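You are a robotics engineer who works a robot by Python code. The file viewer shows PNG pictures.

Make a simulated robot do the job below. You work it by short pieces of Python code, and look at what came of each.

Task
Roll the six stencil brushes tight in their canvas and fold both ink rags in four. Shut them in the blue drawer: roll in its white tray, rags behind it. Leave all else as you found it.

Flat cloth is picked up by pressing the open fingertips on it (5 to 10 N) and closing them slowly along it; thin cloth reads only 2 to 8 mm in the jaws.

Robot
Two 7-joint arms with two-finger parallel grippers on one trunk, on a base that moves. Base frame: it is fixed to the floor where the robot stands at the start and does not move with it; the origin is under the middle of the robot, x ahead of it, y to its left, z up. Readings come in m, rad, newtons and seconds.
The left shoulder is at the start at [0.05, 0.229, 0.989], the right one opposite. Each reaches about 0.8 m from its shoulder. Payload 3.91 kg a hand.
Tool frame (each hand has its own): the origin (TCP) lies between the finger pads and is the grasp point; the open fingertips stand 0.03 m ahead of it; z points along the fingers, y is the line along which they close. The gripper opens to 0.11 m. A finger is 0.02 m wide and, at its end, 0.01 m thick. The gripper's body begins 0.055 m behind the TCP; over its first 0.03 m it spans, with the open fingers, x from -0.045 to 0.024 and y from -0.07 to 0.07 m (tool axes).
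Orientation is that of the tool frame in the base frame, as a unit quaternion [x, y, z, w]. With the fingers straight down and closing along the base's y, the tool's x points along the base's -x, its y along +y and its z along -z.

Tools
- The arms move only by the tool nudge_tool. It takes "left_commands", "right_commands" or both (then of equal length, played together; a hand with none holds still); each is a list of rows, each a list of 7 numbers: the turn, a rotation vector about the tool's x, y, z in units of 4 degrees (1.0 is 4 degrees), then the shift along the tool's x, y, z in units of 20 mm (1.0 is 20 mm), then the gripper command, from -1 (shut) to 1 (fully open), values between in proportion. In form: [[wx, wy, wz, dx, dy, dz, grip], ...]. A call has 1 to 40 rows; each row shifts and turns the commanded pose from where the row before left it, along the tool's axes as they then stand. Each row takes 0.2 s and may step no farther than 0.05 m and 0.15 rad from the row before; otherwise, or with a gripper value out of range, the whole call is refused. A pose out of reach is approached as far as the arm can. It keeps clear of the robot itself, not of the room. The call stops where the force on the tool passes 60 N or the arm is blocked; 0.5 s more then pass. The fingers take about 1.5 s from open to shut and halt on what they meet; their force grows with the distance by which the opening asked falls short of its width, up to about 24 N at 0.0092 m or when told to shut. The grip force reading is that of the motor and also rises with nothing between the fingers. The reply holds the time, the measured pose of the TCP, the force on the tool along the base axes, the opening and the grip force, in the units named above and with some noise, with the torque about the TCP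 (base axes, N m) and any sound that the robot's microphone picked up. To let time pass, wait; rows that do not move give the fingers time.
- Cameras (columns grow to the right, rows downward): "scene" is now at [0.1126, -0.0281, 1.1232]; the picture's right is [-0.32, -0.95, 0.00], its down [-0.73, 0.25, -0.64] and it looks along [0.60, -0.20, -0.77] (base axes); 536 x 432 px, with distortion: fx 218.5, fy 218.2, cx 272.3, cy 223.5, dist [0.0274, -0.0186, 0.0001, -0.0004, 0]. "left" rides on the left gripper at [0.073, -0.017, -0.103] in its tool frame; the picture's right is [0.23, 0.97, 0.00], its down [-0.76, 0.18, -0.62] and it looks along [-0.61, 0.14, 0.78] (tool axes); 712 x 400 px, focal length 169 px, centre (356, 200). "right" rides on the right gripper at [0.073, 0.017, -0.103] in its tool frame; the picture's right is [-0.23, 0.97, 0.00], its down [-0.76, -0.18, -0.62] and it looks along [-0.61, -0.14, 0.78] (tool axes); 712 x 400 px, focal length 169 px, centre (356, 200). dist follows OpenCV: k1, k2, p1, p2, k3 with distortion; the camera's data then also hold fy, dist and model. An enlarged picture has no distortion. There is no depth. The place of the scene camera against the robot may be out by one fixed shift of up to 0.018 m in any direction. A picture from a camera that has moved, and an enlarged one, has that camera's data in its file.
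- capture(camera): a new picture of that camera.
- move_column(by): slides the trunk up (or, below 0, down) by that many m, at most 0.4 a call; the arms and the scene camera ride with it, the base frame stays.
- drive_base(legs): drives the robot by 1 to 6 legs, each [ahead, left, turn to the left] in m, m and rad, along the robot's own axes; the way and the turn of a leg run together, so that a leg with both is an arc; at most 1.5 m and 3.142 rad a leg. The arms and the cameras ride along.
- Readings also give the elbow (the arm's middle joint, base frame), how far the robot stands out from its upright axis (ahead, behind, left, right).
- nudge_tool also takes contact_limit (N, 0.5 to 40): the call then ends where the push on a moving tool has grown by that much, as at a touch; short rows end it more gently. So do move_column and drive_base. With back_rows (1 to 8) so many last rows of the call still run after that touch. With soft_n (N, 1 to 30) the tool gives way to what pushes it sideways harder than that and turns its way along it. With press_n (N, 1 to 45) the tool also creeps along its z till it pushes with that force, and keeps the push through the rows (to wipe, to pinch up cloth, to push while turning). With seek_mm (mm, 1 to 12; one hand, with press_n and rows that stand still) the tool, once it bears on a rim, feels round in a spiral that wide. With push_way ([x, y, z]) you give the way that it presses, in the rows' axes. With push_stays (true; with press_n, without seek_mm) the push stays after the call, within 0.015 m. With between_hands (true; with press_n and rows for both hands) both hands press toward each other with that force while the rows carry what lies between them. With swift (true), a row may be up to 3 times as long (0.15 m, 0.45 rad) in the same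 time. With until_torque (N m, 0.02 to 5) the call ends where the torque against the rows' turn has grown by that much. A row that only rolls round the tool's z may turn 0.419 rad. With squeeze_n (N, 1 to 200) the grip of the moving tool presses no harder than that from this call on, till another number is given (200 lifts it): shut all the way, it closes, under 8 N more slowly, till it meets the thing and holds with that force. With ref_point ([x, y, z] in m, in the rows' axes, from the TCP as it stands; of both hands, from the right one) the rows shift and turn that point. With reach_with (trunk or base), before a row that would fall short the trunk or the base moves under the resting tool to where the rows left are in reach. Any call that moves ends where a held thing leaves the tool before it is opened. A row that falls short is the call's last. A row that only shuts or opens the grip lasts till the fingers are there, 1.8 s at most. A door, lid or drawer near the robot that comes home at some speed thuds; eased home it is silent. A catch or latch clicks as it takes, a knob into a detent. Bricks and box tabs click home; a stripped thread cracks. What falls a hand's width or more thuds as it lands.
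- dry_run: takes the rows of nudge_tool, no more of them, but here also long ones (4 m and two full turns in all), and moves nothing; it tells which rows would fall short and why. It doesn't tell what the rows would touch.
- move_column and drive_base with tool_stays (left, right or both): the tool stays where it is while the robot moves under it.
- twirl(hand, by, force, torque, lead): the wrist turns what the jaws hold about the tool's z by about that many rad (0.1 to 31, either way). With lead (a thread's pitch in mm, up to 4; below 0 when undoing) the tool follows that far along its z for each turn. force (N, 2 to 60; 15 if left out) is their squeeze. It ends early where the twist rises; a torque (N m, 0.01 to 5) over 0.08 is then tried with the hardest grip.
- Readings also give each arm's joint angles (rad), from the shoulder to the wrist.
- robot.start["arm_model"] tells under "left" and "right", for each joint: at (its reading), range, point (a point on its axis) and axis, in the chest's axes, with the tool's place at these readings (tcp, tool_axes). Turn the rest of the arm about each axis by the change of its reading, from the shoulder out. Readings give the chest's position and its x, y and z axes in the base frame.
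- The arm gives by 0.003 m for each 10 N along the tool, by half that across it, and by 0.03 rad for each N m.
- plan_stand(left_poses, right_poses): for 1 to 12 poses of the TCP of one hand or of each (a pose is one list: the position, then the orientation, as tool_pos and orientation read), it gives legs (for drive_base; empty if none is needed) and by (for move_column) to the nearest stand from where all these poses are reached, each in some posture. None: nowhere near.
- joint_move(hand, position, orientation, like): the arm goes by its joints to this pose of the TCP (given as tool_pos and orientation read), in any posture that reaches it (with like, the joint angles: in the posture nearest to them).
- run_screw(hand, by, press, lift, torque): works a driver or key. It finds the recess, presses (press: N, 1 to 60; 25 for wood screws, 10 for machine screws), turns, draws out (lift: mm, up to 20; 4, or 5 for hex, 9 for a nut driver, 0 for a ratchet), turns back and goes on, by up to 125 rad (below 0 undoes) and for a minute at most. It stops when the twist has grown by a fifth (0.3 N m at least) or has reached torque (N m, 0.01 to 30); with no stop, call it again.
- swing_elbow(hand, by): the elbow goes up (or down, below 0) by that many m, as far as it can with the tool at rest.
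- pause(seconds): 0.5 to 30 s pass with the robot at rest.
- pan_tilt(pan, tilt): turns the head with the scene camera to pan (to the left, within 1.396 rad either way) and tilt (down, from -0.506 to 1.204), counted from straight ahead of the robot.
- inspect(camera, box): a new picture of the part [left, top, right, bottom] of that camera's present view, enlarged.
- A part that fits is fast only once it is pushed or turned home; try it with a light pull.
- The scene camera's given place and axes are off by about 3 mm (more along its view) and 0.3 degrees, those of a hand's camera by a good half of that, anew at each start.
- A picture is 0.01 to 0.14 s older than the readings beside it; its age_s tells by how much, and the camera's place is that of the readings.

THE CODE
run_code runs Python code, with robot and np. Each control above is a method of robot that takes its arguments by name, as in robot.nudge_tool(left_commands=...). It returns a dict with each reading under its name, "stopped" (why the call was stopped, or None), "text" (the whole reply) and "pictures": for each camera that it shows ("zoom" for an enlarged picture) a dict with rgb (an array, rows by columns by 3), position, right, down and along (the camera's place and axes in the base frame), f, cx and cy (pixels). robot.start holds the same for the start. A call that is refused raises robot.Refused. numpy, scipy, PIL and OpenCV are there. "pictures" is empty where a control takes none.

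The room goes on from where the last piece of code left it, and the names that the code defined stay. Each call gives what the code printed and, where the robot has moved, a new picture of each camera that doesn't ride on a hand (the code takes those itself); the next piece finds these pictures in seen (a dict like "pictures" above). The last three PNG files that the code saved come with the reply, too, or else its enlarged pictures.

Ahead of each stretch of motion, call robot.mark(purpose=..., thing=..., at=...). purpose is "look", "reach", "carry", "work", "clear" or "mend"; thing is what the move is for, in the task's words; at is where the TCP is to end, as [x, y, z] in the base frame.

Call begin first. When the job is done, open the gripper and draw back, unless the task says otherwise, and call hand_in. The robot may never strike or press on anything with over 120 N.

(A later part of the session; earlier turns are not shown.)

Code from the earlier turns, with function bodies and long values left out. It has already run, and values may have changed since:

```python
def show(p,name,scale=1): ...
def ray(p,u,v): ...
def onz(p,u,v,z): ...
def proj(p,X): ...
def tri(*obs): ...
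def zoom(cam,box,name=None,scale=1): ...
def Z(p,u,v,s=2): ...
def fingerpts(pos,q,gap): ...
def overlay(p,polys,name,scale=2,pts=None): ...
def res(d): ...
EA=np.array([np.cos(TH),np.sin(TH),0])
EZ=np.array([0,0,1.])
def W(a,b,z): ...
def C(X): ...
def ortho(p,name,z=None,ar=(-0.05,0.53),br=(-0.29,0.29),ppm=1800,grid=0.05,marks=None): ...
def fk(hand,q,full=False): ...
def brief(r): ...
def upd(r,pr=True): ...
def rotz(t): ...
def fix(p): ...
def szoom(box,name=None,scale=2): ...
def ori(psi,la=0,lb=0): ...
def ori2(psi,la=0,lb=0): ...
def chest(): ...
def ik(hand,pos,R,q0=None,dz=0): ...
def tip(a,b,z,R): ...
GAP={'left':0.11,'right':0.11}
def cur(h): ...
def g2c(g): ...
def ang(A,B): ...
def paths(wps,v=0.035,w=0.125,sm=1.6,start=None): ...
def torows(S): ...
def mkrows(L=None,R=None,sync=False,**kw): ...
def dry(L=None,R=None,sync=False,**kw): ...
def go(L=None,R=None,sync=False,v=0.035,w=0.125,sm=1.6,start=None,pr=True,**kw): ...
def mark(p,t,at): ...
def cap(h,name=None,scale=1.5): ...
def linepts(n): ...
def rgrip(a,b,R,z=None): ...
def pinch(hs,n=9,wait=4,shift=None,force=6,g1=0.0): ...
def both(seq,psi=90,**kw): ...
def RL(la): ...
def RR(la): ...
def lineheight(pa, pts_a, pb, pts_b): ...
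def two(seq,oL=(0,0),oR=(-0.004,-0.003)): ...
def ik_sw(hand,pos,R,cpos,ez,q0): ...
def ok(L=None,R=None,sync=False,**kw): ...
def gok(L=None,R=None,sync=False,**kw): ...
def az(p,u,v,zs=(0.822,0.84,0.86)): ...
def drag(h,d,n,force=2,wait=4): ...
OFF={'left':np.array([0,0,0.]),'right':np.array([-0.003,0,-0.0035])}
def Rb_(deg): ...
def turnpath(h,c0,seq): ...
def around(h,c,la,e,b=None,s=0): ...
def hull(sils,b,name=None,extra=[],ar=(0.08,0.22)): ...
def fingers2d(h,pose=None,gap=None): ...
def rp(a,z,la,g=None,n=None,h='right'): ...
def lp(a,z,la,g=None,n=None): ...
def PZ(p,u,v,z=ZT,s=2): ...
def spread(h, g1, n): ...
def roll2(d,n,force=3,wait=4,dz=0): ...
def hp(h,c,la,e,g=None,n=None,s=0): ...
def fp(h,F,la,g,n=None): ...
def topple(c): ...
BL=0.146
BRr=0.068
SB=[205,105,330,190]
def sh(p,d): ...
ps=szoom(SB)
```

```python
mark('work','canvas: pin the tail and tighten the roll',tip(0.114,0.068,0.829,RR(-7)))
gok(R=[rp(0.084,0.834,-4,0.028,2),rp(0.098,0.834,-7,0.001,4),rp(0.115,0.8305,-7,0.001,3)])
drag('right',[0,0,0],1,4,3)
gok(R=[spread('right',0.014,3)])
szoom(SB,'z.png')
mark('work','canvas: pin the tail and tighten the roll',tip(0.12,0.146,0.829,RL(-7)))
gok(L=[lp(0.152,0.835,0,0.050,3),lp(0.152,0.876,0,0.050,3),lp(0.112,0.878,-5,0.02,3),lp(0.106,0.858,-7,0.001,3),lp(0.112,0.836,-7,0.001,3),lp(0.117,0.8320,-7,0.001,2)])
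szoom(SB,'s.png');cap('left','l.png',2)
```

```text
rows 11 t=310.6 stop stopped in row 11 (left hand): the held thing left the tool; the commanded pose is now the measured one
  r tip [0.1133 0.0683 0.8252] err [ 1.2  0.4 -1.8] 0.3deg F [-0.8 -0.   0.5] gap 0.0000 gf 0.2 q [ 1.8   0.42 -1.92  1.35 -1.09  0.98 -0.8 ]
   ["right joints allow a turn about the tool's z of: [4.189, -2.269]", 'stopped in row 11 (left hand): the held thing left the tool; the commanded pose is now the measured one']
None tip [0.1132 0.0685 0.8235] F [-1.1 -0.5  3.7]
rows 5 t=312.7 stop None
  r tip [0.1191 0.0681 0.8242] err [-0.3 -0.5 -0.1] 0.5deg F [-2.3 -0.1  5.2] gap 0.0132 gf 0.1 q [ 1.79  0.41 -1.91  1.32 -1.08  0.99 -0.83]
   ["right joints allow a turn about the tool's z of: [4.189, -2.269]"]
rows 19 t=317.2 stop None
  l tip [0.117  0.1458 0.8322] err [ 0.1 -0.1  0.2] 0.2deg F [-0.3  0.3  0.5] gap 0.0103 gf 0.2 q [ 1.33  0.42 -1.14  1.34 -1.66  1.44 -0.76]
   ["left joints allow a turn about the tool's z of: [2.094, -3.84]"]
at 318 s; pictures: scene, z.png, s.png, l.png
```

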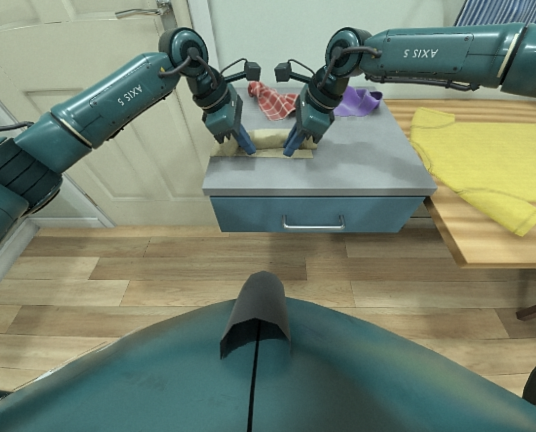

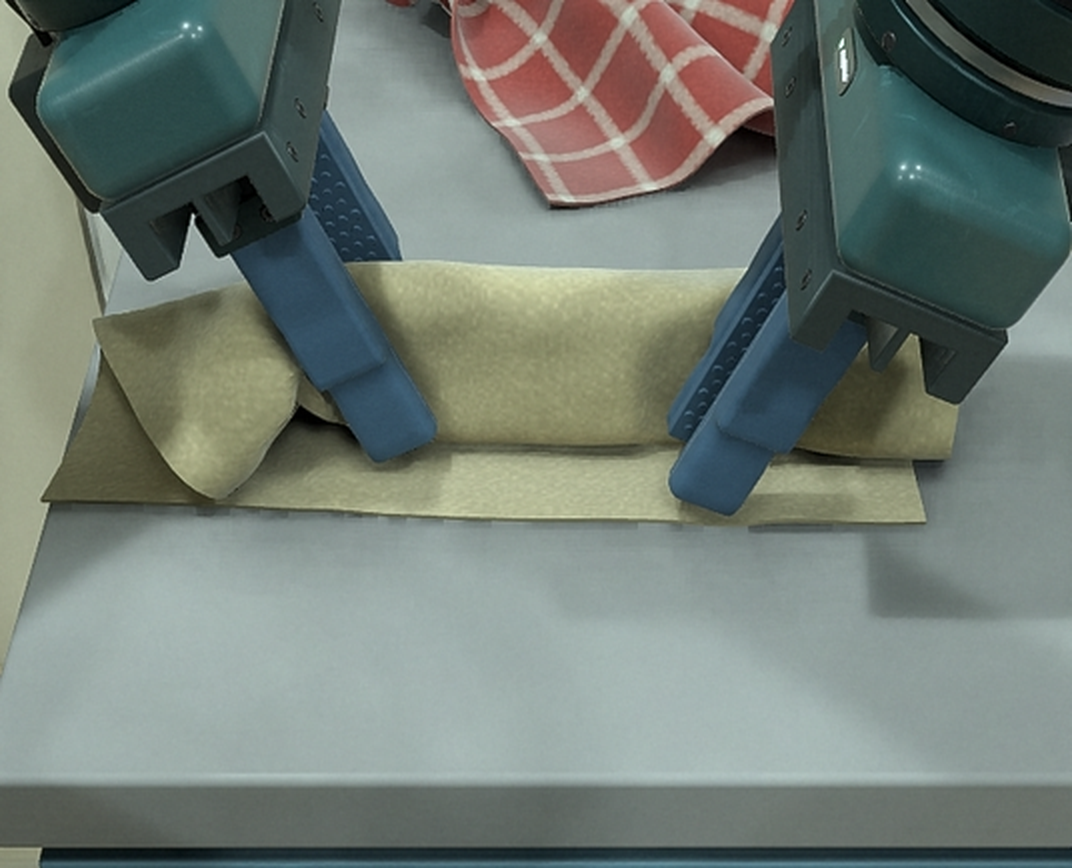

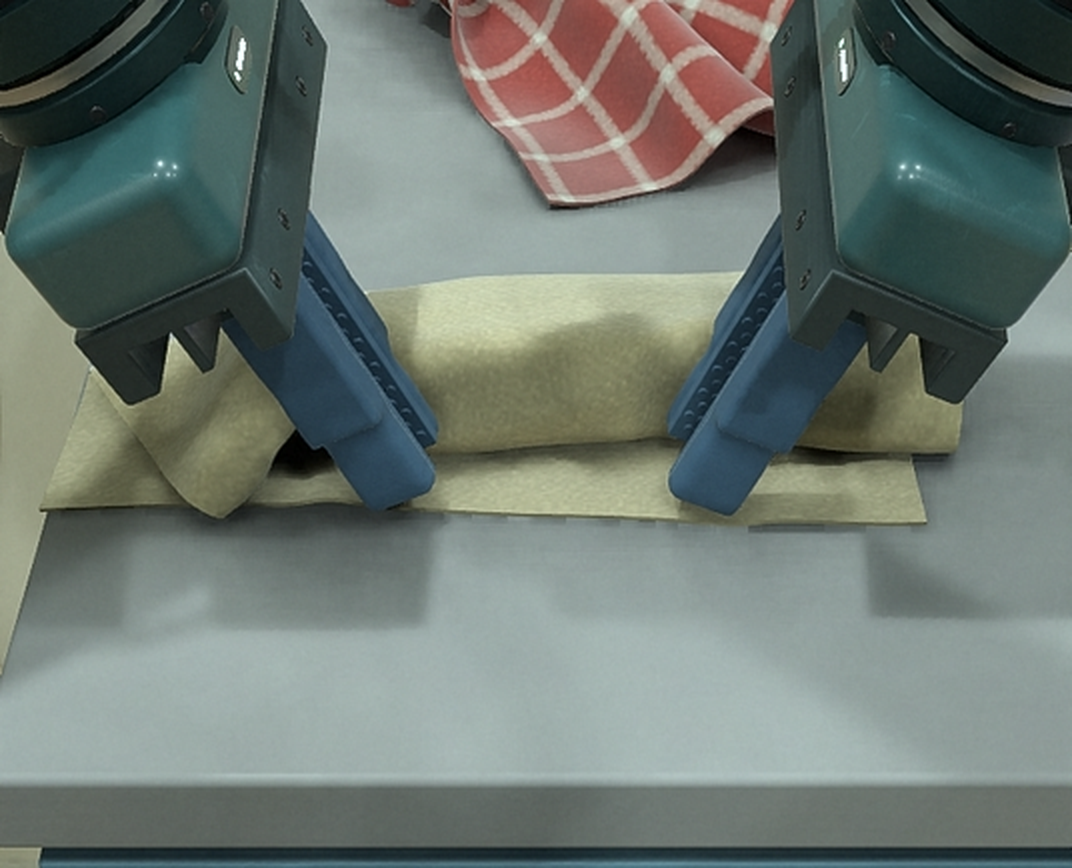

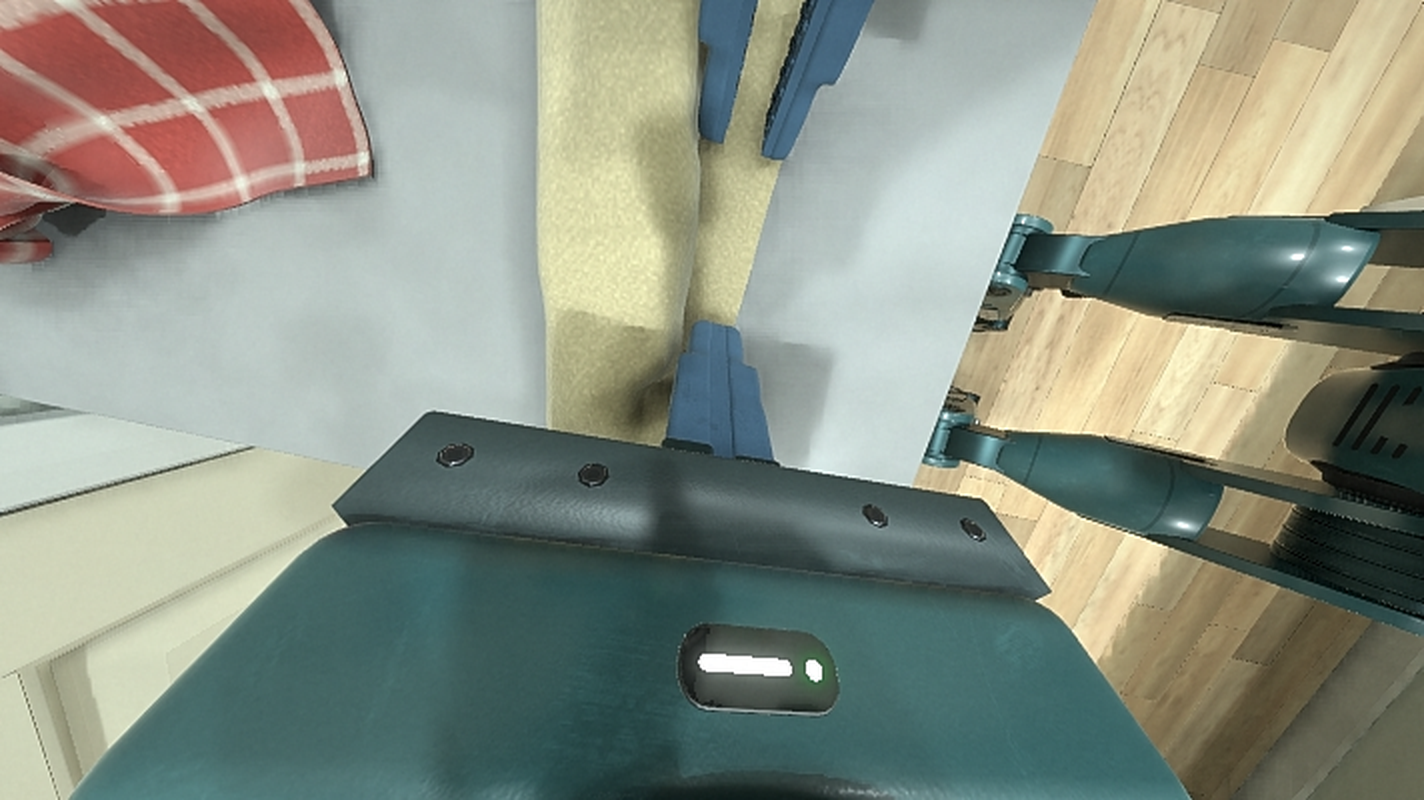

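```python
def pullout(gL,gR,dL,dR,n,force=4):
    wl=spread('left',gL,n);wr=spread('right',gR,n)
    pw=(cur('left')[1].T@(-EZ)+cur('right')[1].T@(-EZ))/2
    return gok(L=[(wl[0]-EA*dL,wl[1],wl[2],n)],R=[(wr[0]-EA*dR,wr[1],wr[2],n)],sync=True,press_n=force,push_way=[float(x) for x in pw])
mark('work','canvas: draw the tail out to tighten the roll',tip(0.10,0.105,0.831,RL(-7)))
gok(L=[lp(0.119,0.8305,-7,0.001,1)])
drag('left',[0,0,0],1,4,3)
pullout(0.050,0.052,0.044,0.040,12)
szoom(SB,'s.png');cap('left','l.png',2);cap('right','r.png',2)
```

```text
rows 3 t=318.6 stop None
  l tip [0.1187 0.1463 0.8304] err [-0.4  0.4 -0.1] 0.4deg F [ 0.1 -0.1  0.1] gap 0.0000 gf 9.1 q [ 1.33  0.42 -1.14  1.33 -1.66  1.43 -0.76]
   ["left joints allow a turn about the tool's z of: [2.094, -3.84]"]
None tip [0.1191 0.1463 0.8293] F [0.3 0.6 4.7]
rows 14 t=322.9 stop None
  l tip [0.0999 0.1452 0.8315] err [ 0.5 -1.3 -0.9] 0.2deg F [1.  0.4 4.5] gap 0.0485 gf 0.0 q [ 1.32  0.46 -1.14  1.44 -1.67  1.43 -0.69]
  r tip [0.0984 0.0686 0.8272] err [0.1 0.7 0.7] 0.5deg F [0.8 0.  4.9] gap 0.0510 gf 0.1 q [ 1.82  0.45 -1.92  1.44 -1.12  0.95 -0.75]
   ["left joints allow a turn about the tool's z of: [2.269, -3.665]", "right joints allow a turn about the tool's z of: [4.189, -2.269]"]
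at 324 s; pictures: scene, s.png, l.png, r.png
```

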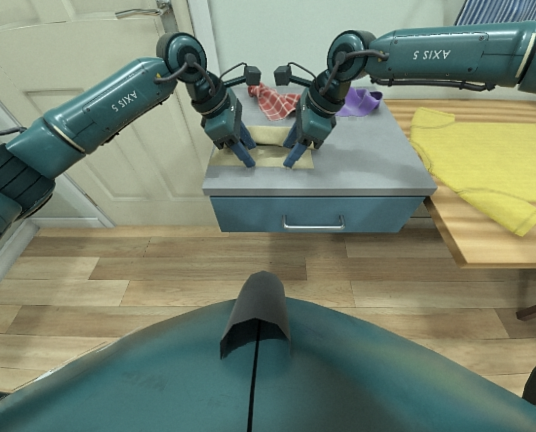

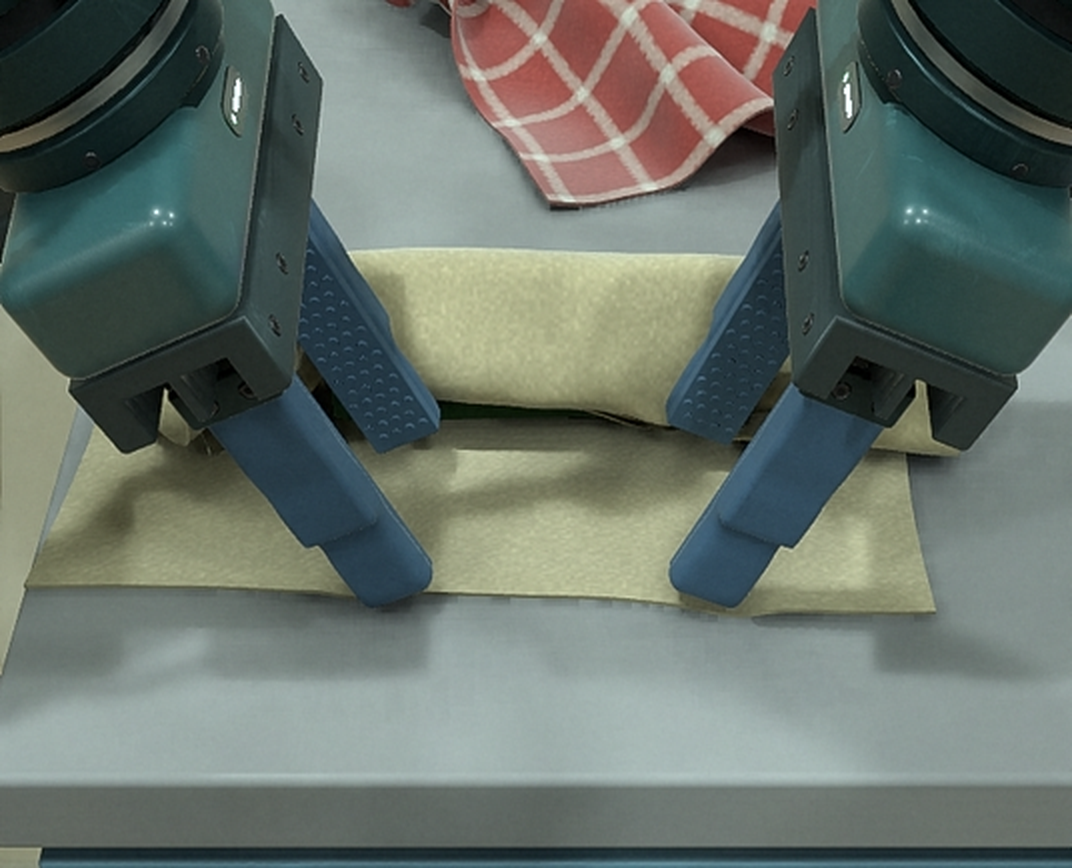

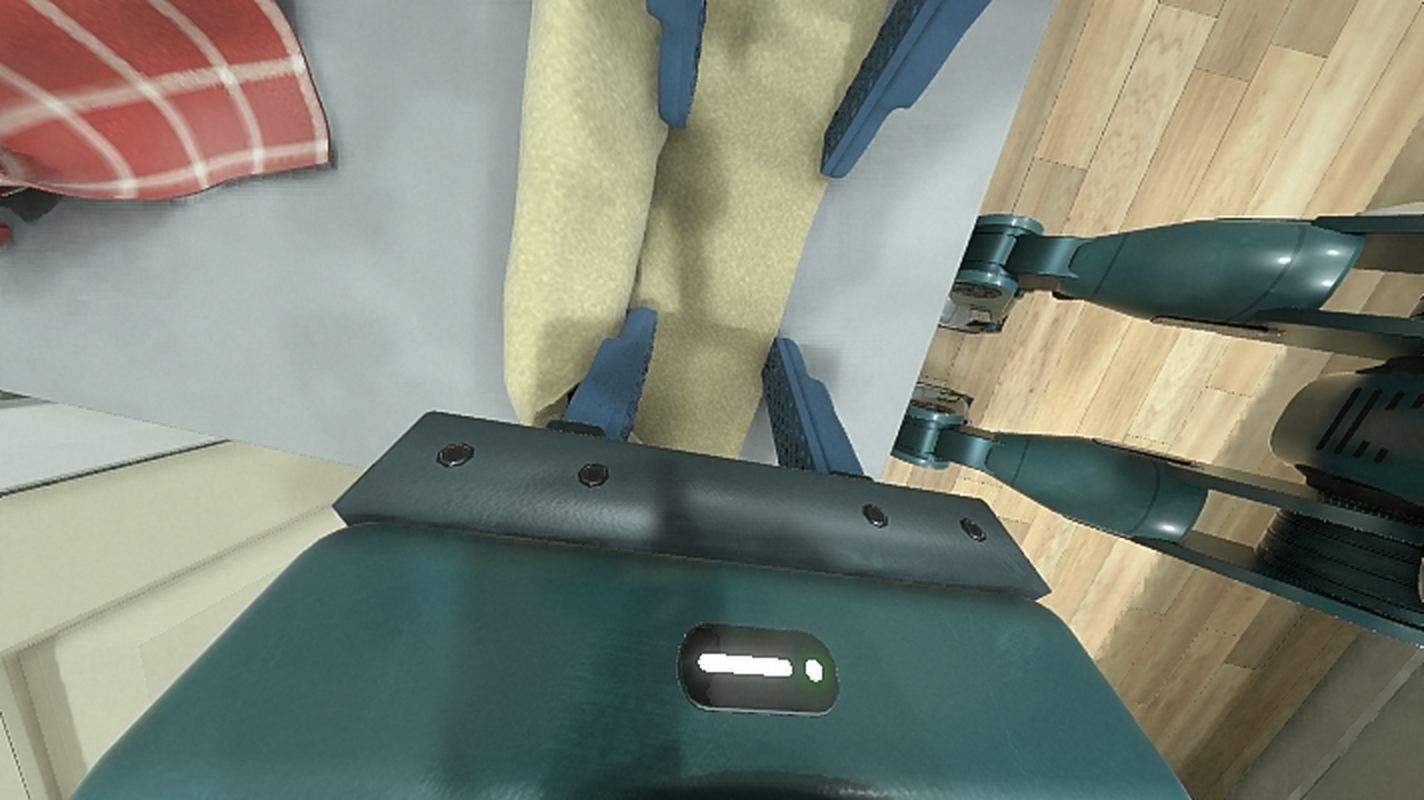

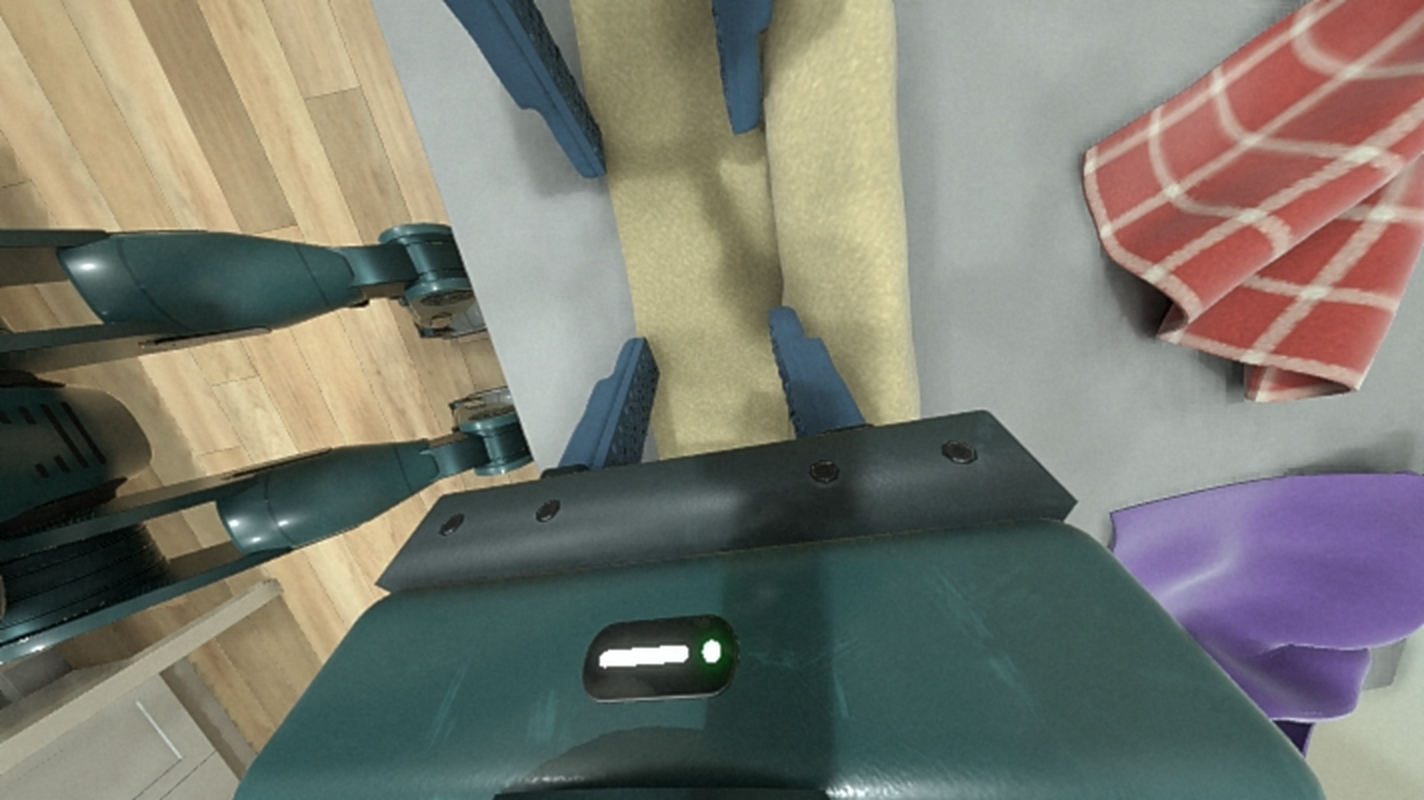

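```python
from PIL import Image
def bright(name,g=0.6):
    im=np.asarray(Image.open(name)).astype(float)/255
    Image.fromarray((im**g*255).astype(np.uint8)).save(name)
p1=szoom([218,128,268,162],'z.png');bright('z.png')
p2=szoom([262,128,322,168],'z2.png');bright('z2.png')
zoom('left',[235,120,345,225],'l.png',1.5);bright('l.png',0.8)
```

```text
at 330 s; pictures: z.png, z2.png, l.png
```

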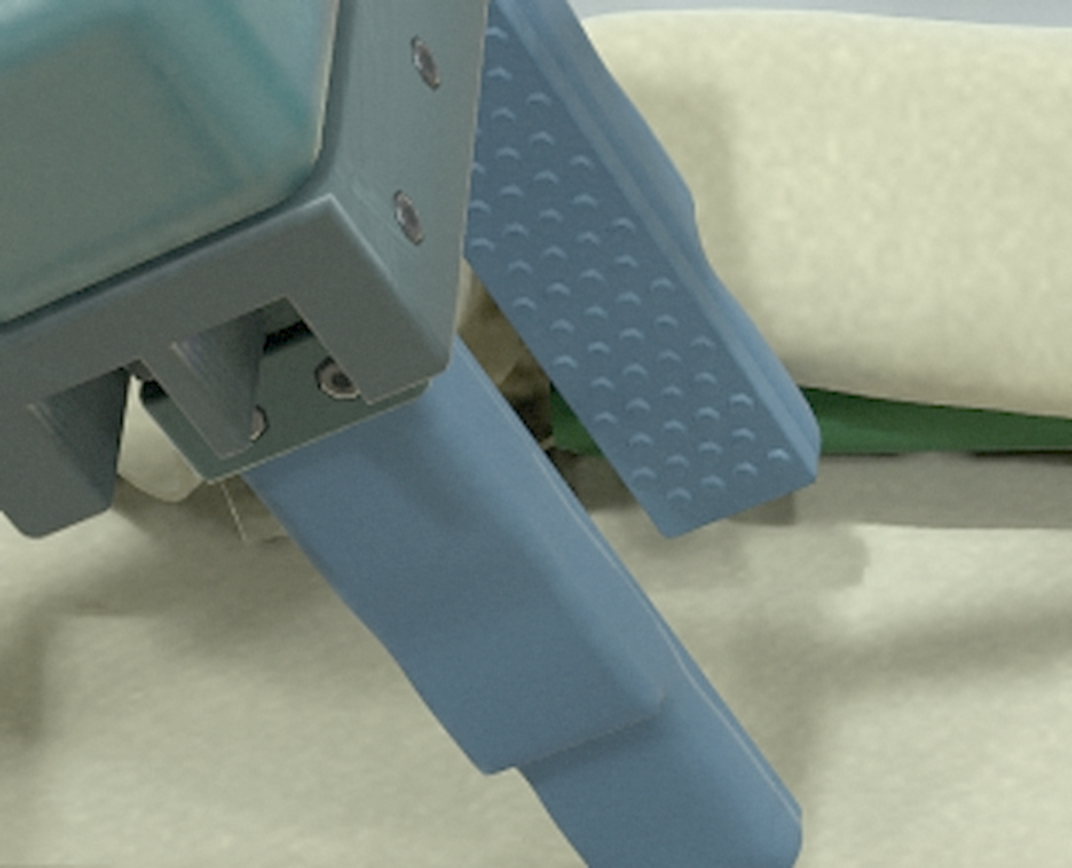

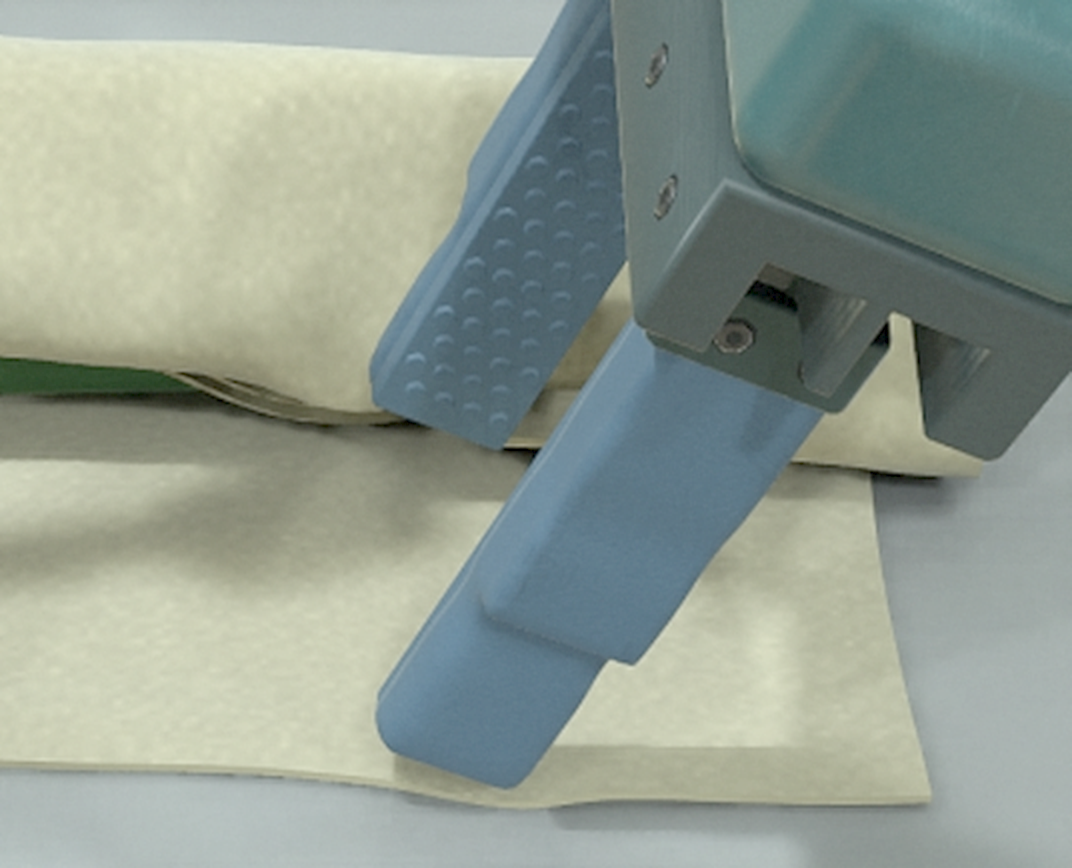

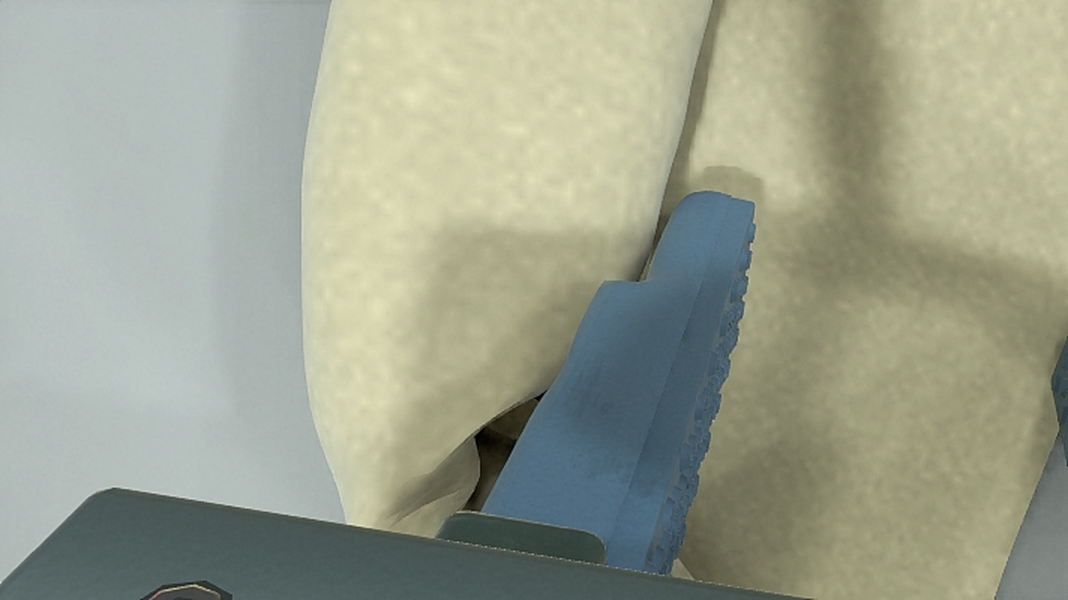

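```python
def gather(h,g1,n,dz=0):
    p,R=cur(h)[:2]
    y=R[:,1]*np.sign(R[:,1]@EA)
    # near finger steps in, far finger stays
    return (p+EA*(GAP[h]-g1)/2-EZ*(y@EZ)*(GAP[h]-g1)/2+EZ*dz,R,g1,n)
mark('work','canvas: draw the tail out to the edge',tip(0.05,0.105,0.831,RL(-7)))
pl_,Rl=cur('left')[:2];pr2,Rr=cur('right')[:2]
gok(L=[(pl_+EZ*0.005,Rl,None,1),gather('left',0.025,4,0.005),gather('left',0.025,1,0.002)],R=[(pr2+EZ*0.005,Rr,None,1),gather('right',0.030,4,0.005),gather('right',0.030,1,0.002)],sync=True)
roll2(0,1,4,2)
pullout(0.050,0.055,0.045,0.045,11)
szoom(SB,'s.png');cap('left','l.png',2);cap('right','r.png',2)
```

```text
rows 8 t=332.1 stop None
  l tip [0.1121 0.1457 0.8305] err [-0.1  0.5 -1.3] 0.5deg F [0.5 0.1 3.2] gap 0.0248 gf 0.1 q [ 1.33  0.44 -1.14  1.36 -1.66  1.43 -0.74]
  r tip [0.1089 0.0685 0.8259] err [-0.5 -0.1 -1.9] 0.2deg F [-0.9 -0.3  2.1] gap 0.0300 gf 0.1 q [ 1.8   0.43 -1.91  1.38 -1.1   0.97 -0.78]
   ["left joints allow a turn about the tool's z of: [2.269, -3.665]", "right joints allow a turn about the tool's z of: [4.189, -2.269]"]
None 332.8
left [0.1121 0.1457 0.8304] [0.3 0.9 5.1]
right [0.1092 0.0684 0.8258] [-1.2 -0.2  3.4]
rows 13 t=335.8 stop None
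  l tip [0.0808 0.1448 0.8319] err [ 1.2 -0.8 -0.1] 0.2deg F [ 1.  -0.3  5.3] gap 0.0493 gf 0.0 q [ 1.3   0.5  -1.14  1.53 -1.66  1.43 -0.64]
  r tip [0.0771 0.0684 0.8279] err [0.5 0.1 0.5] 0.0deg F [0.5 0.  3.5] gap 0.0542 gf 0.2 q [ 1.84  0.49 -1.93  1.55 -1.15  0.93 -0.68]
   ["left joints allow a turn about the tool's z of: [2.269, -3.665]", "right joints allow a turn about the tool's z of: [4.189, -2.269]"]
at 337 s; pictures: scene, s.png, l.png, r.png
```

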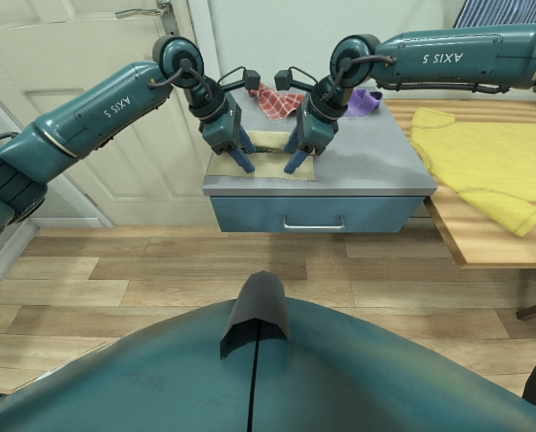

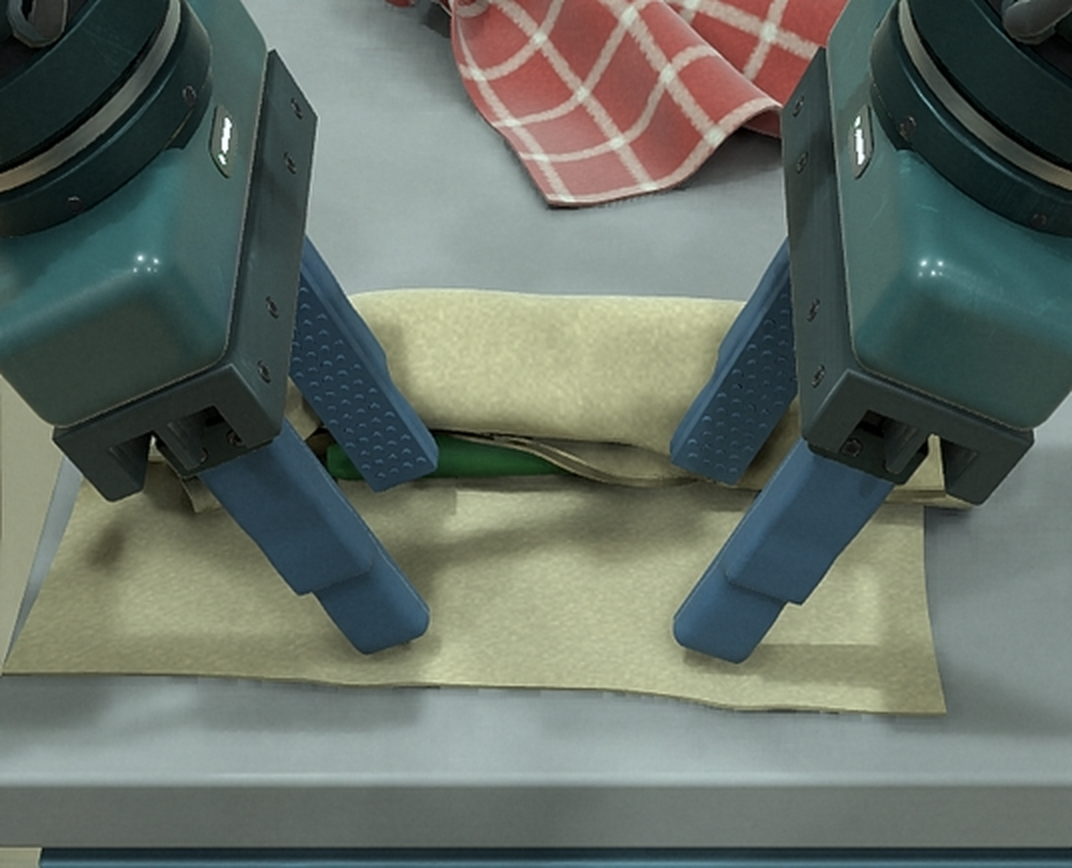

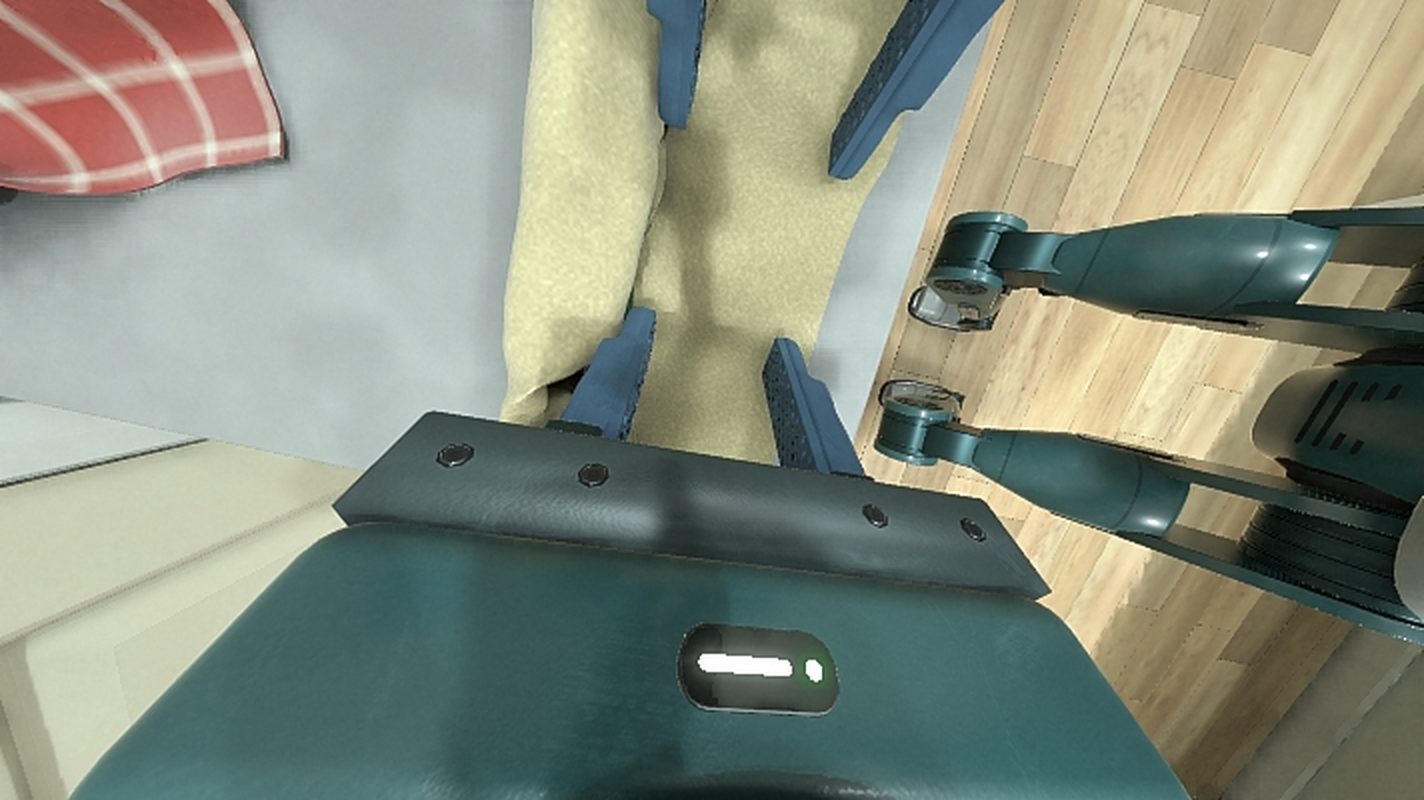

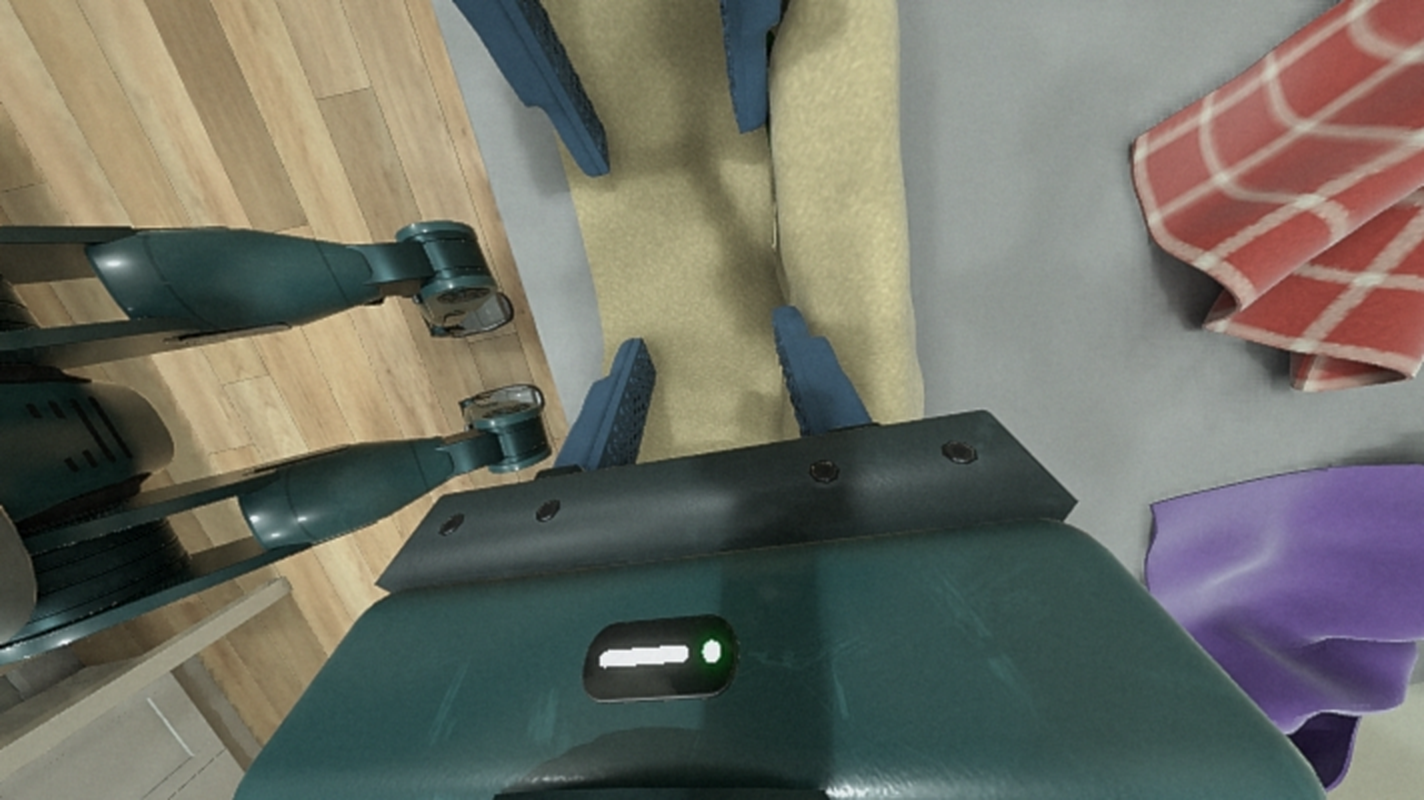

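```python
def nearpose(h,d,la,g,n):
    p,R=cur(h)[:2]
    y=R[:,1]*np.sign(R[:,1]@EA)
    N=p+R[:,2]*0.03-y*(GAP[h]/2+0.01)-EA*d
    R1=(RL if h=='left' else RR)(la);y1=R1[:,1]*np.sign(R1[:,1]@EA)
    print(h,'near edge to',C(N).round(4))
    return (N+y1*(g/2+0.01)-R1[:,2]*0.03,R1,g,n)
pw=(cur('left')[1].T@(-EZ)+cur('right')[1].T@(-EZ))/2
mark('work','canvas: draw the tail out to the edge',tip(0.043,0.105,0.831,RL(-4.5)))
gok(L=[nearpose('left',0.049,-4.5,0.072,12)],R=[nearpose('right',0.042,-4.5,0.072,12)],sync=True,press_n=4,push_way=[float(x) for x in pw])
szoom(SB,'s.png');cap('left','l.png',2);cap('right','r.png',2)
```

```text
left near edge to [-0.003   0.1447  0.8276]
right near edge to [-0.0021  0.0687  0.8232]
rows 14 t=340.6 stop None
  l tip [0.0422 0.1454 0.8311] err [-0.6  0.6 -0.1] 0.3deg F [ 0.1 -0.5  3.6] gap 0.0693 gf 0.1 q [ 1.28  0.55 -1.14  1.67 -1.64  1.46 -0.54]
  r tip [0.0437 0.0687 0.8266] err [-0.   0.  -0.2] 0.2deg F [ 0.1 -0.1  4.3] gap 0.0720 gf 0.1 q [ 1.86  0.53 -1.93  1.65 -1.15  0.94 -0.62]
   ["left joints allow a turn about the tool's z of: [2.443, -3.491]", "right joints allow a turn about the tool's z of: [4.014, -2.443]"]
at 342 s; pictures: scene, s.png, l.png, r.png
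```

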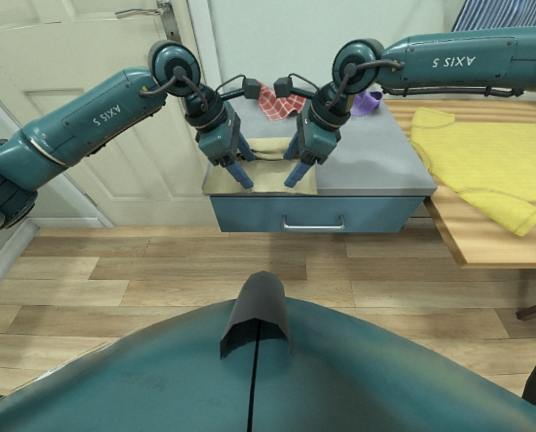

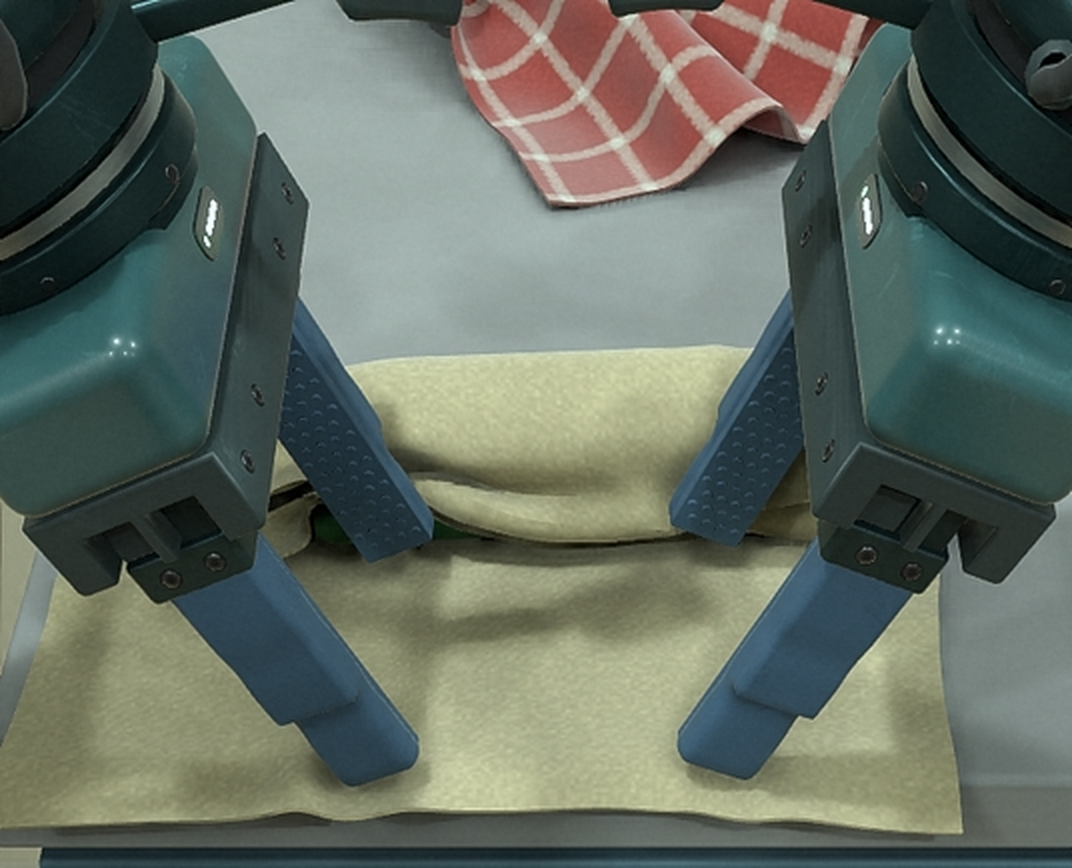

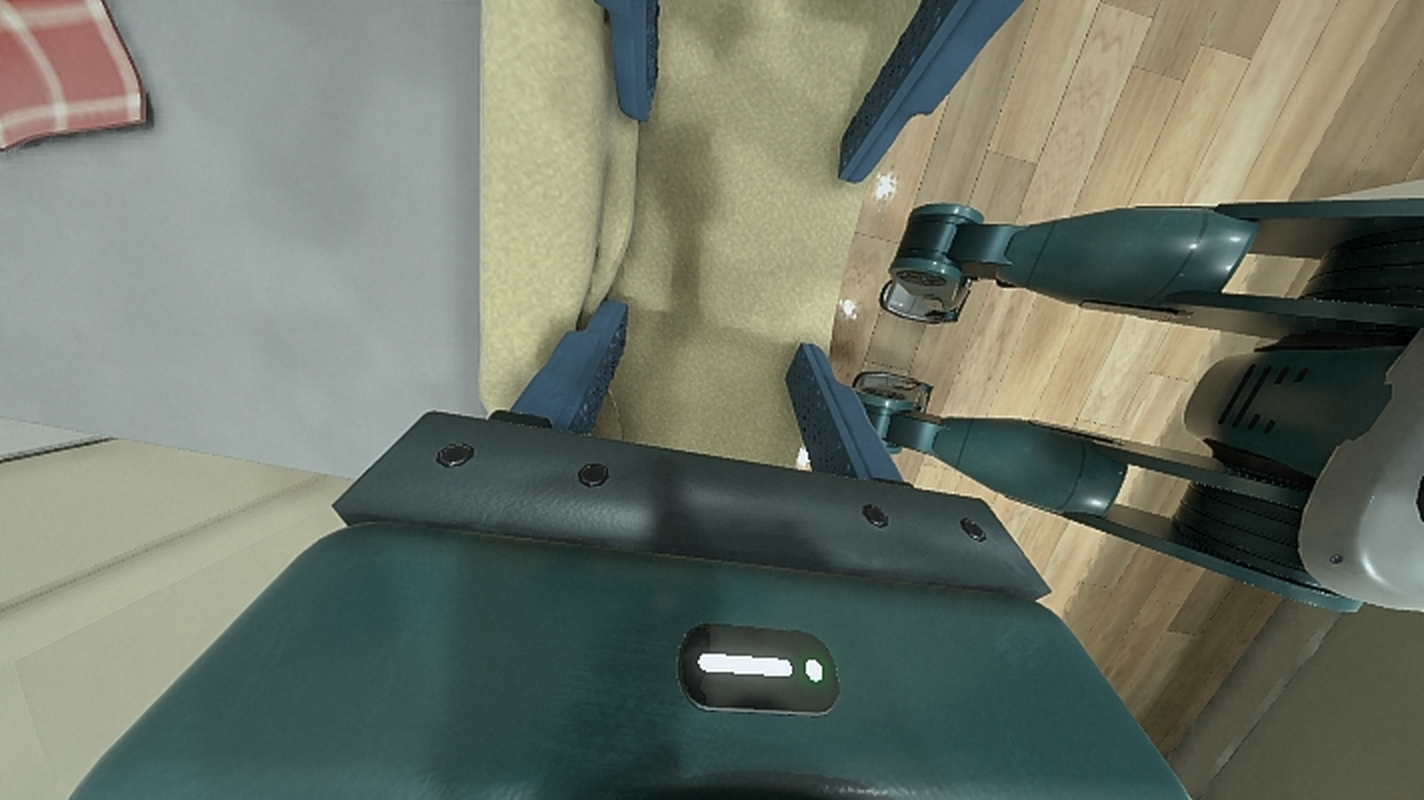

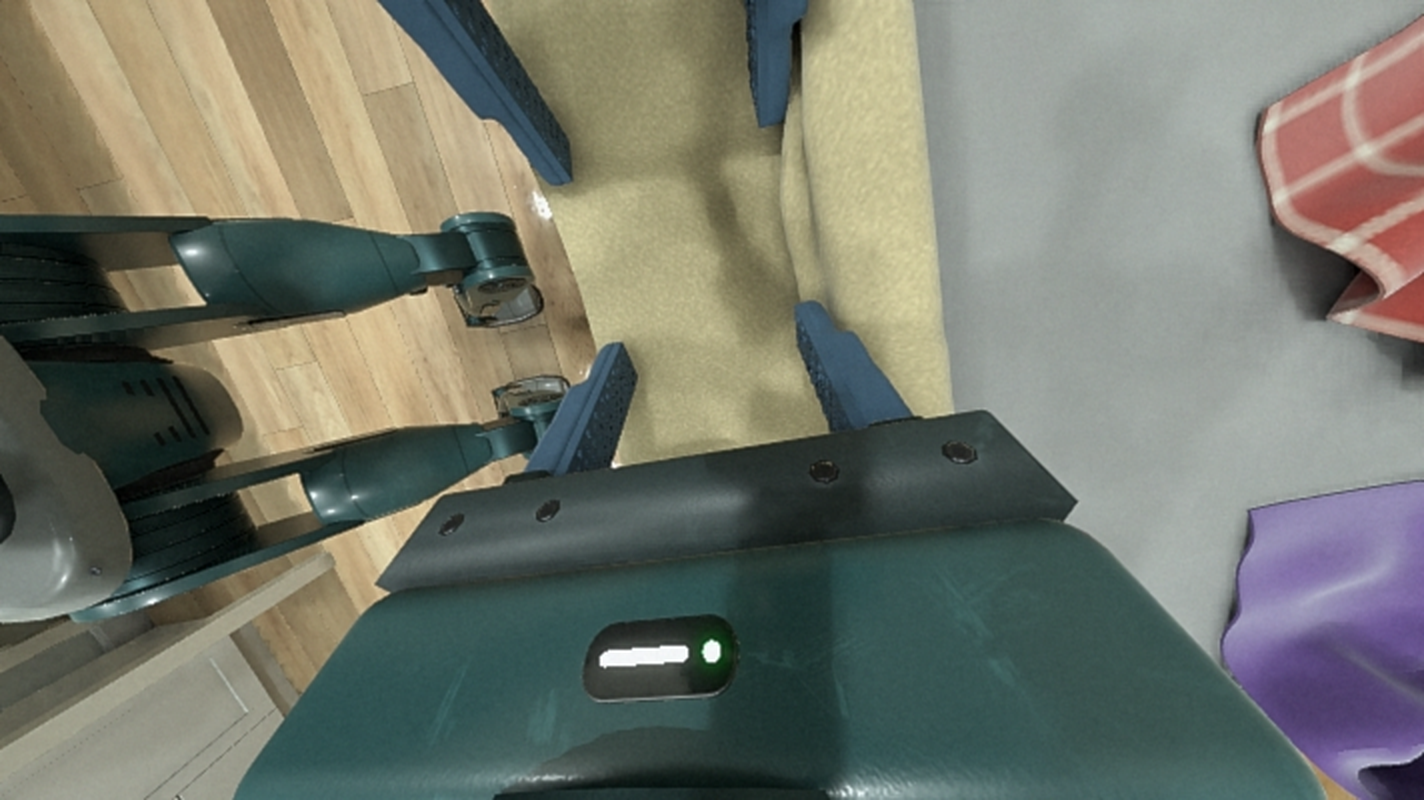

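```python
def npp(h,P,la,g,n=None,b=None):
    # pose by the tip edge of the near pad
    R=(RL if h=='left' else RR)(la);y=R[:,1]*np.sign(R[:,1]@EA)
    if b is None: b=BL if h=='left' else BRr
    o=OFF[h]
    T=W(P[0]+o[0],b+o[1],P[1]+o[2])+y*g/2
    return (T-R[:,2]*0.03,R,g,n)
mark('reach','canvas: the hem of the tail',tip(-0.02,0.115,0.82,RL(-48)))
gok(L=[spread('left',0.045,5)],R=[spread('right',0.045,5)],sync=True)
szoom(SB,'z.png')
BL=0.172;BRr=0.062
Lw=[npp('left',(0.008,0.845),-8,0.043,2,0.150),npp('left',(-0.035,0.845),-30,0.04,4,0.165),npp('left',(-0.042,0.815),-48,0.04,4)]
Rw=[npp('right',(0.010,0.845),-8,0.043,2,0.068),npp('right',(-0.035,0.845),-30,0.04,4),npp('right',(-0.042,0.815),-48,0.04,4)]
gok(L=Lw,R=Rw,sync=True)
SB=[195,110,335,210]
szoom(SB,'s.png');cap('left','l.png',2);cap('right','r.png',2)
```

```text
rows 7 t=344.3 stop None
  l tip [0.0287 0.1456 0.8297] err [ 0.1  0.2 -0.4] 0.2deg F [-0.6 -0.6  4.1] gap 0.0462 gf 0.1 q [ 1.27  0.57 -1.13  1.73 -1.64  1.46 -0.51]
  r tip [0.0299 0.0687 0.8261] err [-0.4  0.1  0.5] 0.2deg F [-0.3 -0.   3.9] gap 0.0458 gf 0.1 q [ 1.87  0.55 -1.94  1.72 -1.17  0.92 -0.57]
   ["left joints allow a turn about the tool's z of: [2.443, -3.491]", "right joints allow a turn about the tool's z of: [4.014, -2.443]"]
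rows 12 t=347.0 stop None
  l tip [-0.0281  0.1724  0.8285] err [ 0.5  0.4 -1.5] 0.3deg F [-0.4 -0.1 -0.1] gap 0.0401 gf 0.0 q [ 1.02  0.89 -1.25  2.46 -2.63  1.2  -0.21]
  r tip [-0.0318  0.0614  0.825 ] err [-0.2 -0.6 -1.4] 0.1deg F [-0.6 -0.1  0.2] gap 0.0397 gf 0.1 q [ 1.84  0.67 -2.1   2.44 -2.72  1.03  0.47]
   ["left joints allow a turn about the tool's z of: [3.665, -4.189]", "right joints allow a turn about the tool's z of: [3.84, -3.84]"]
at 347 s; pictures: scene, s.png, l.png, r.png
```

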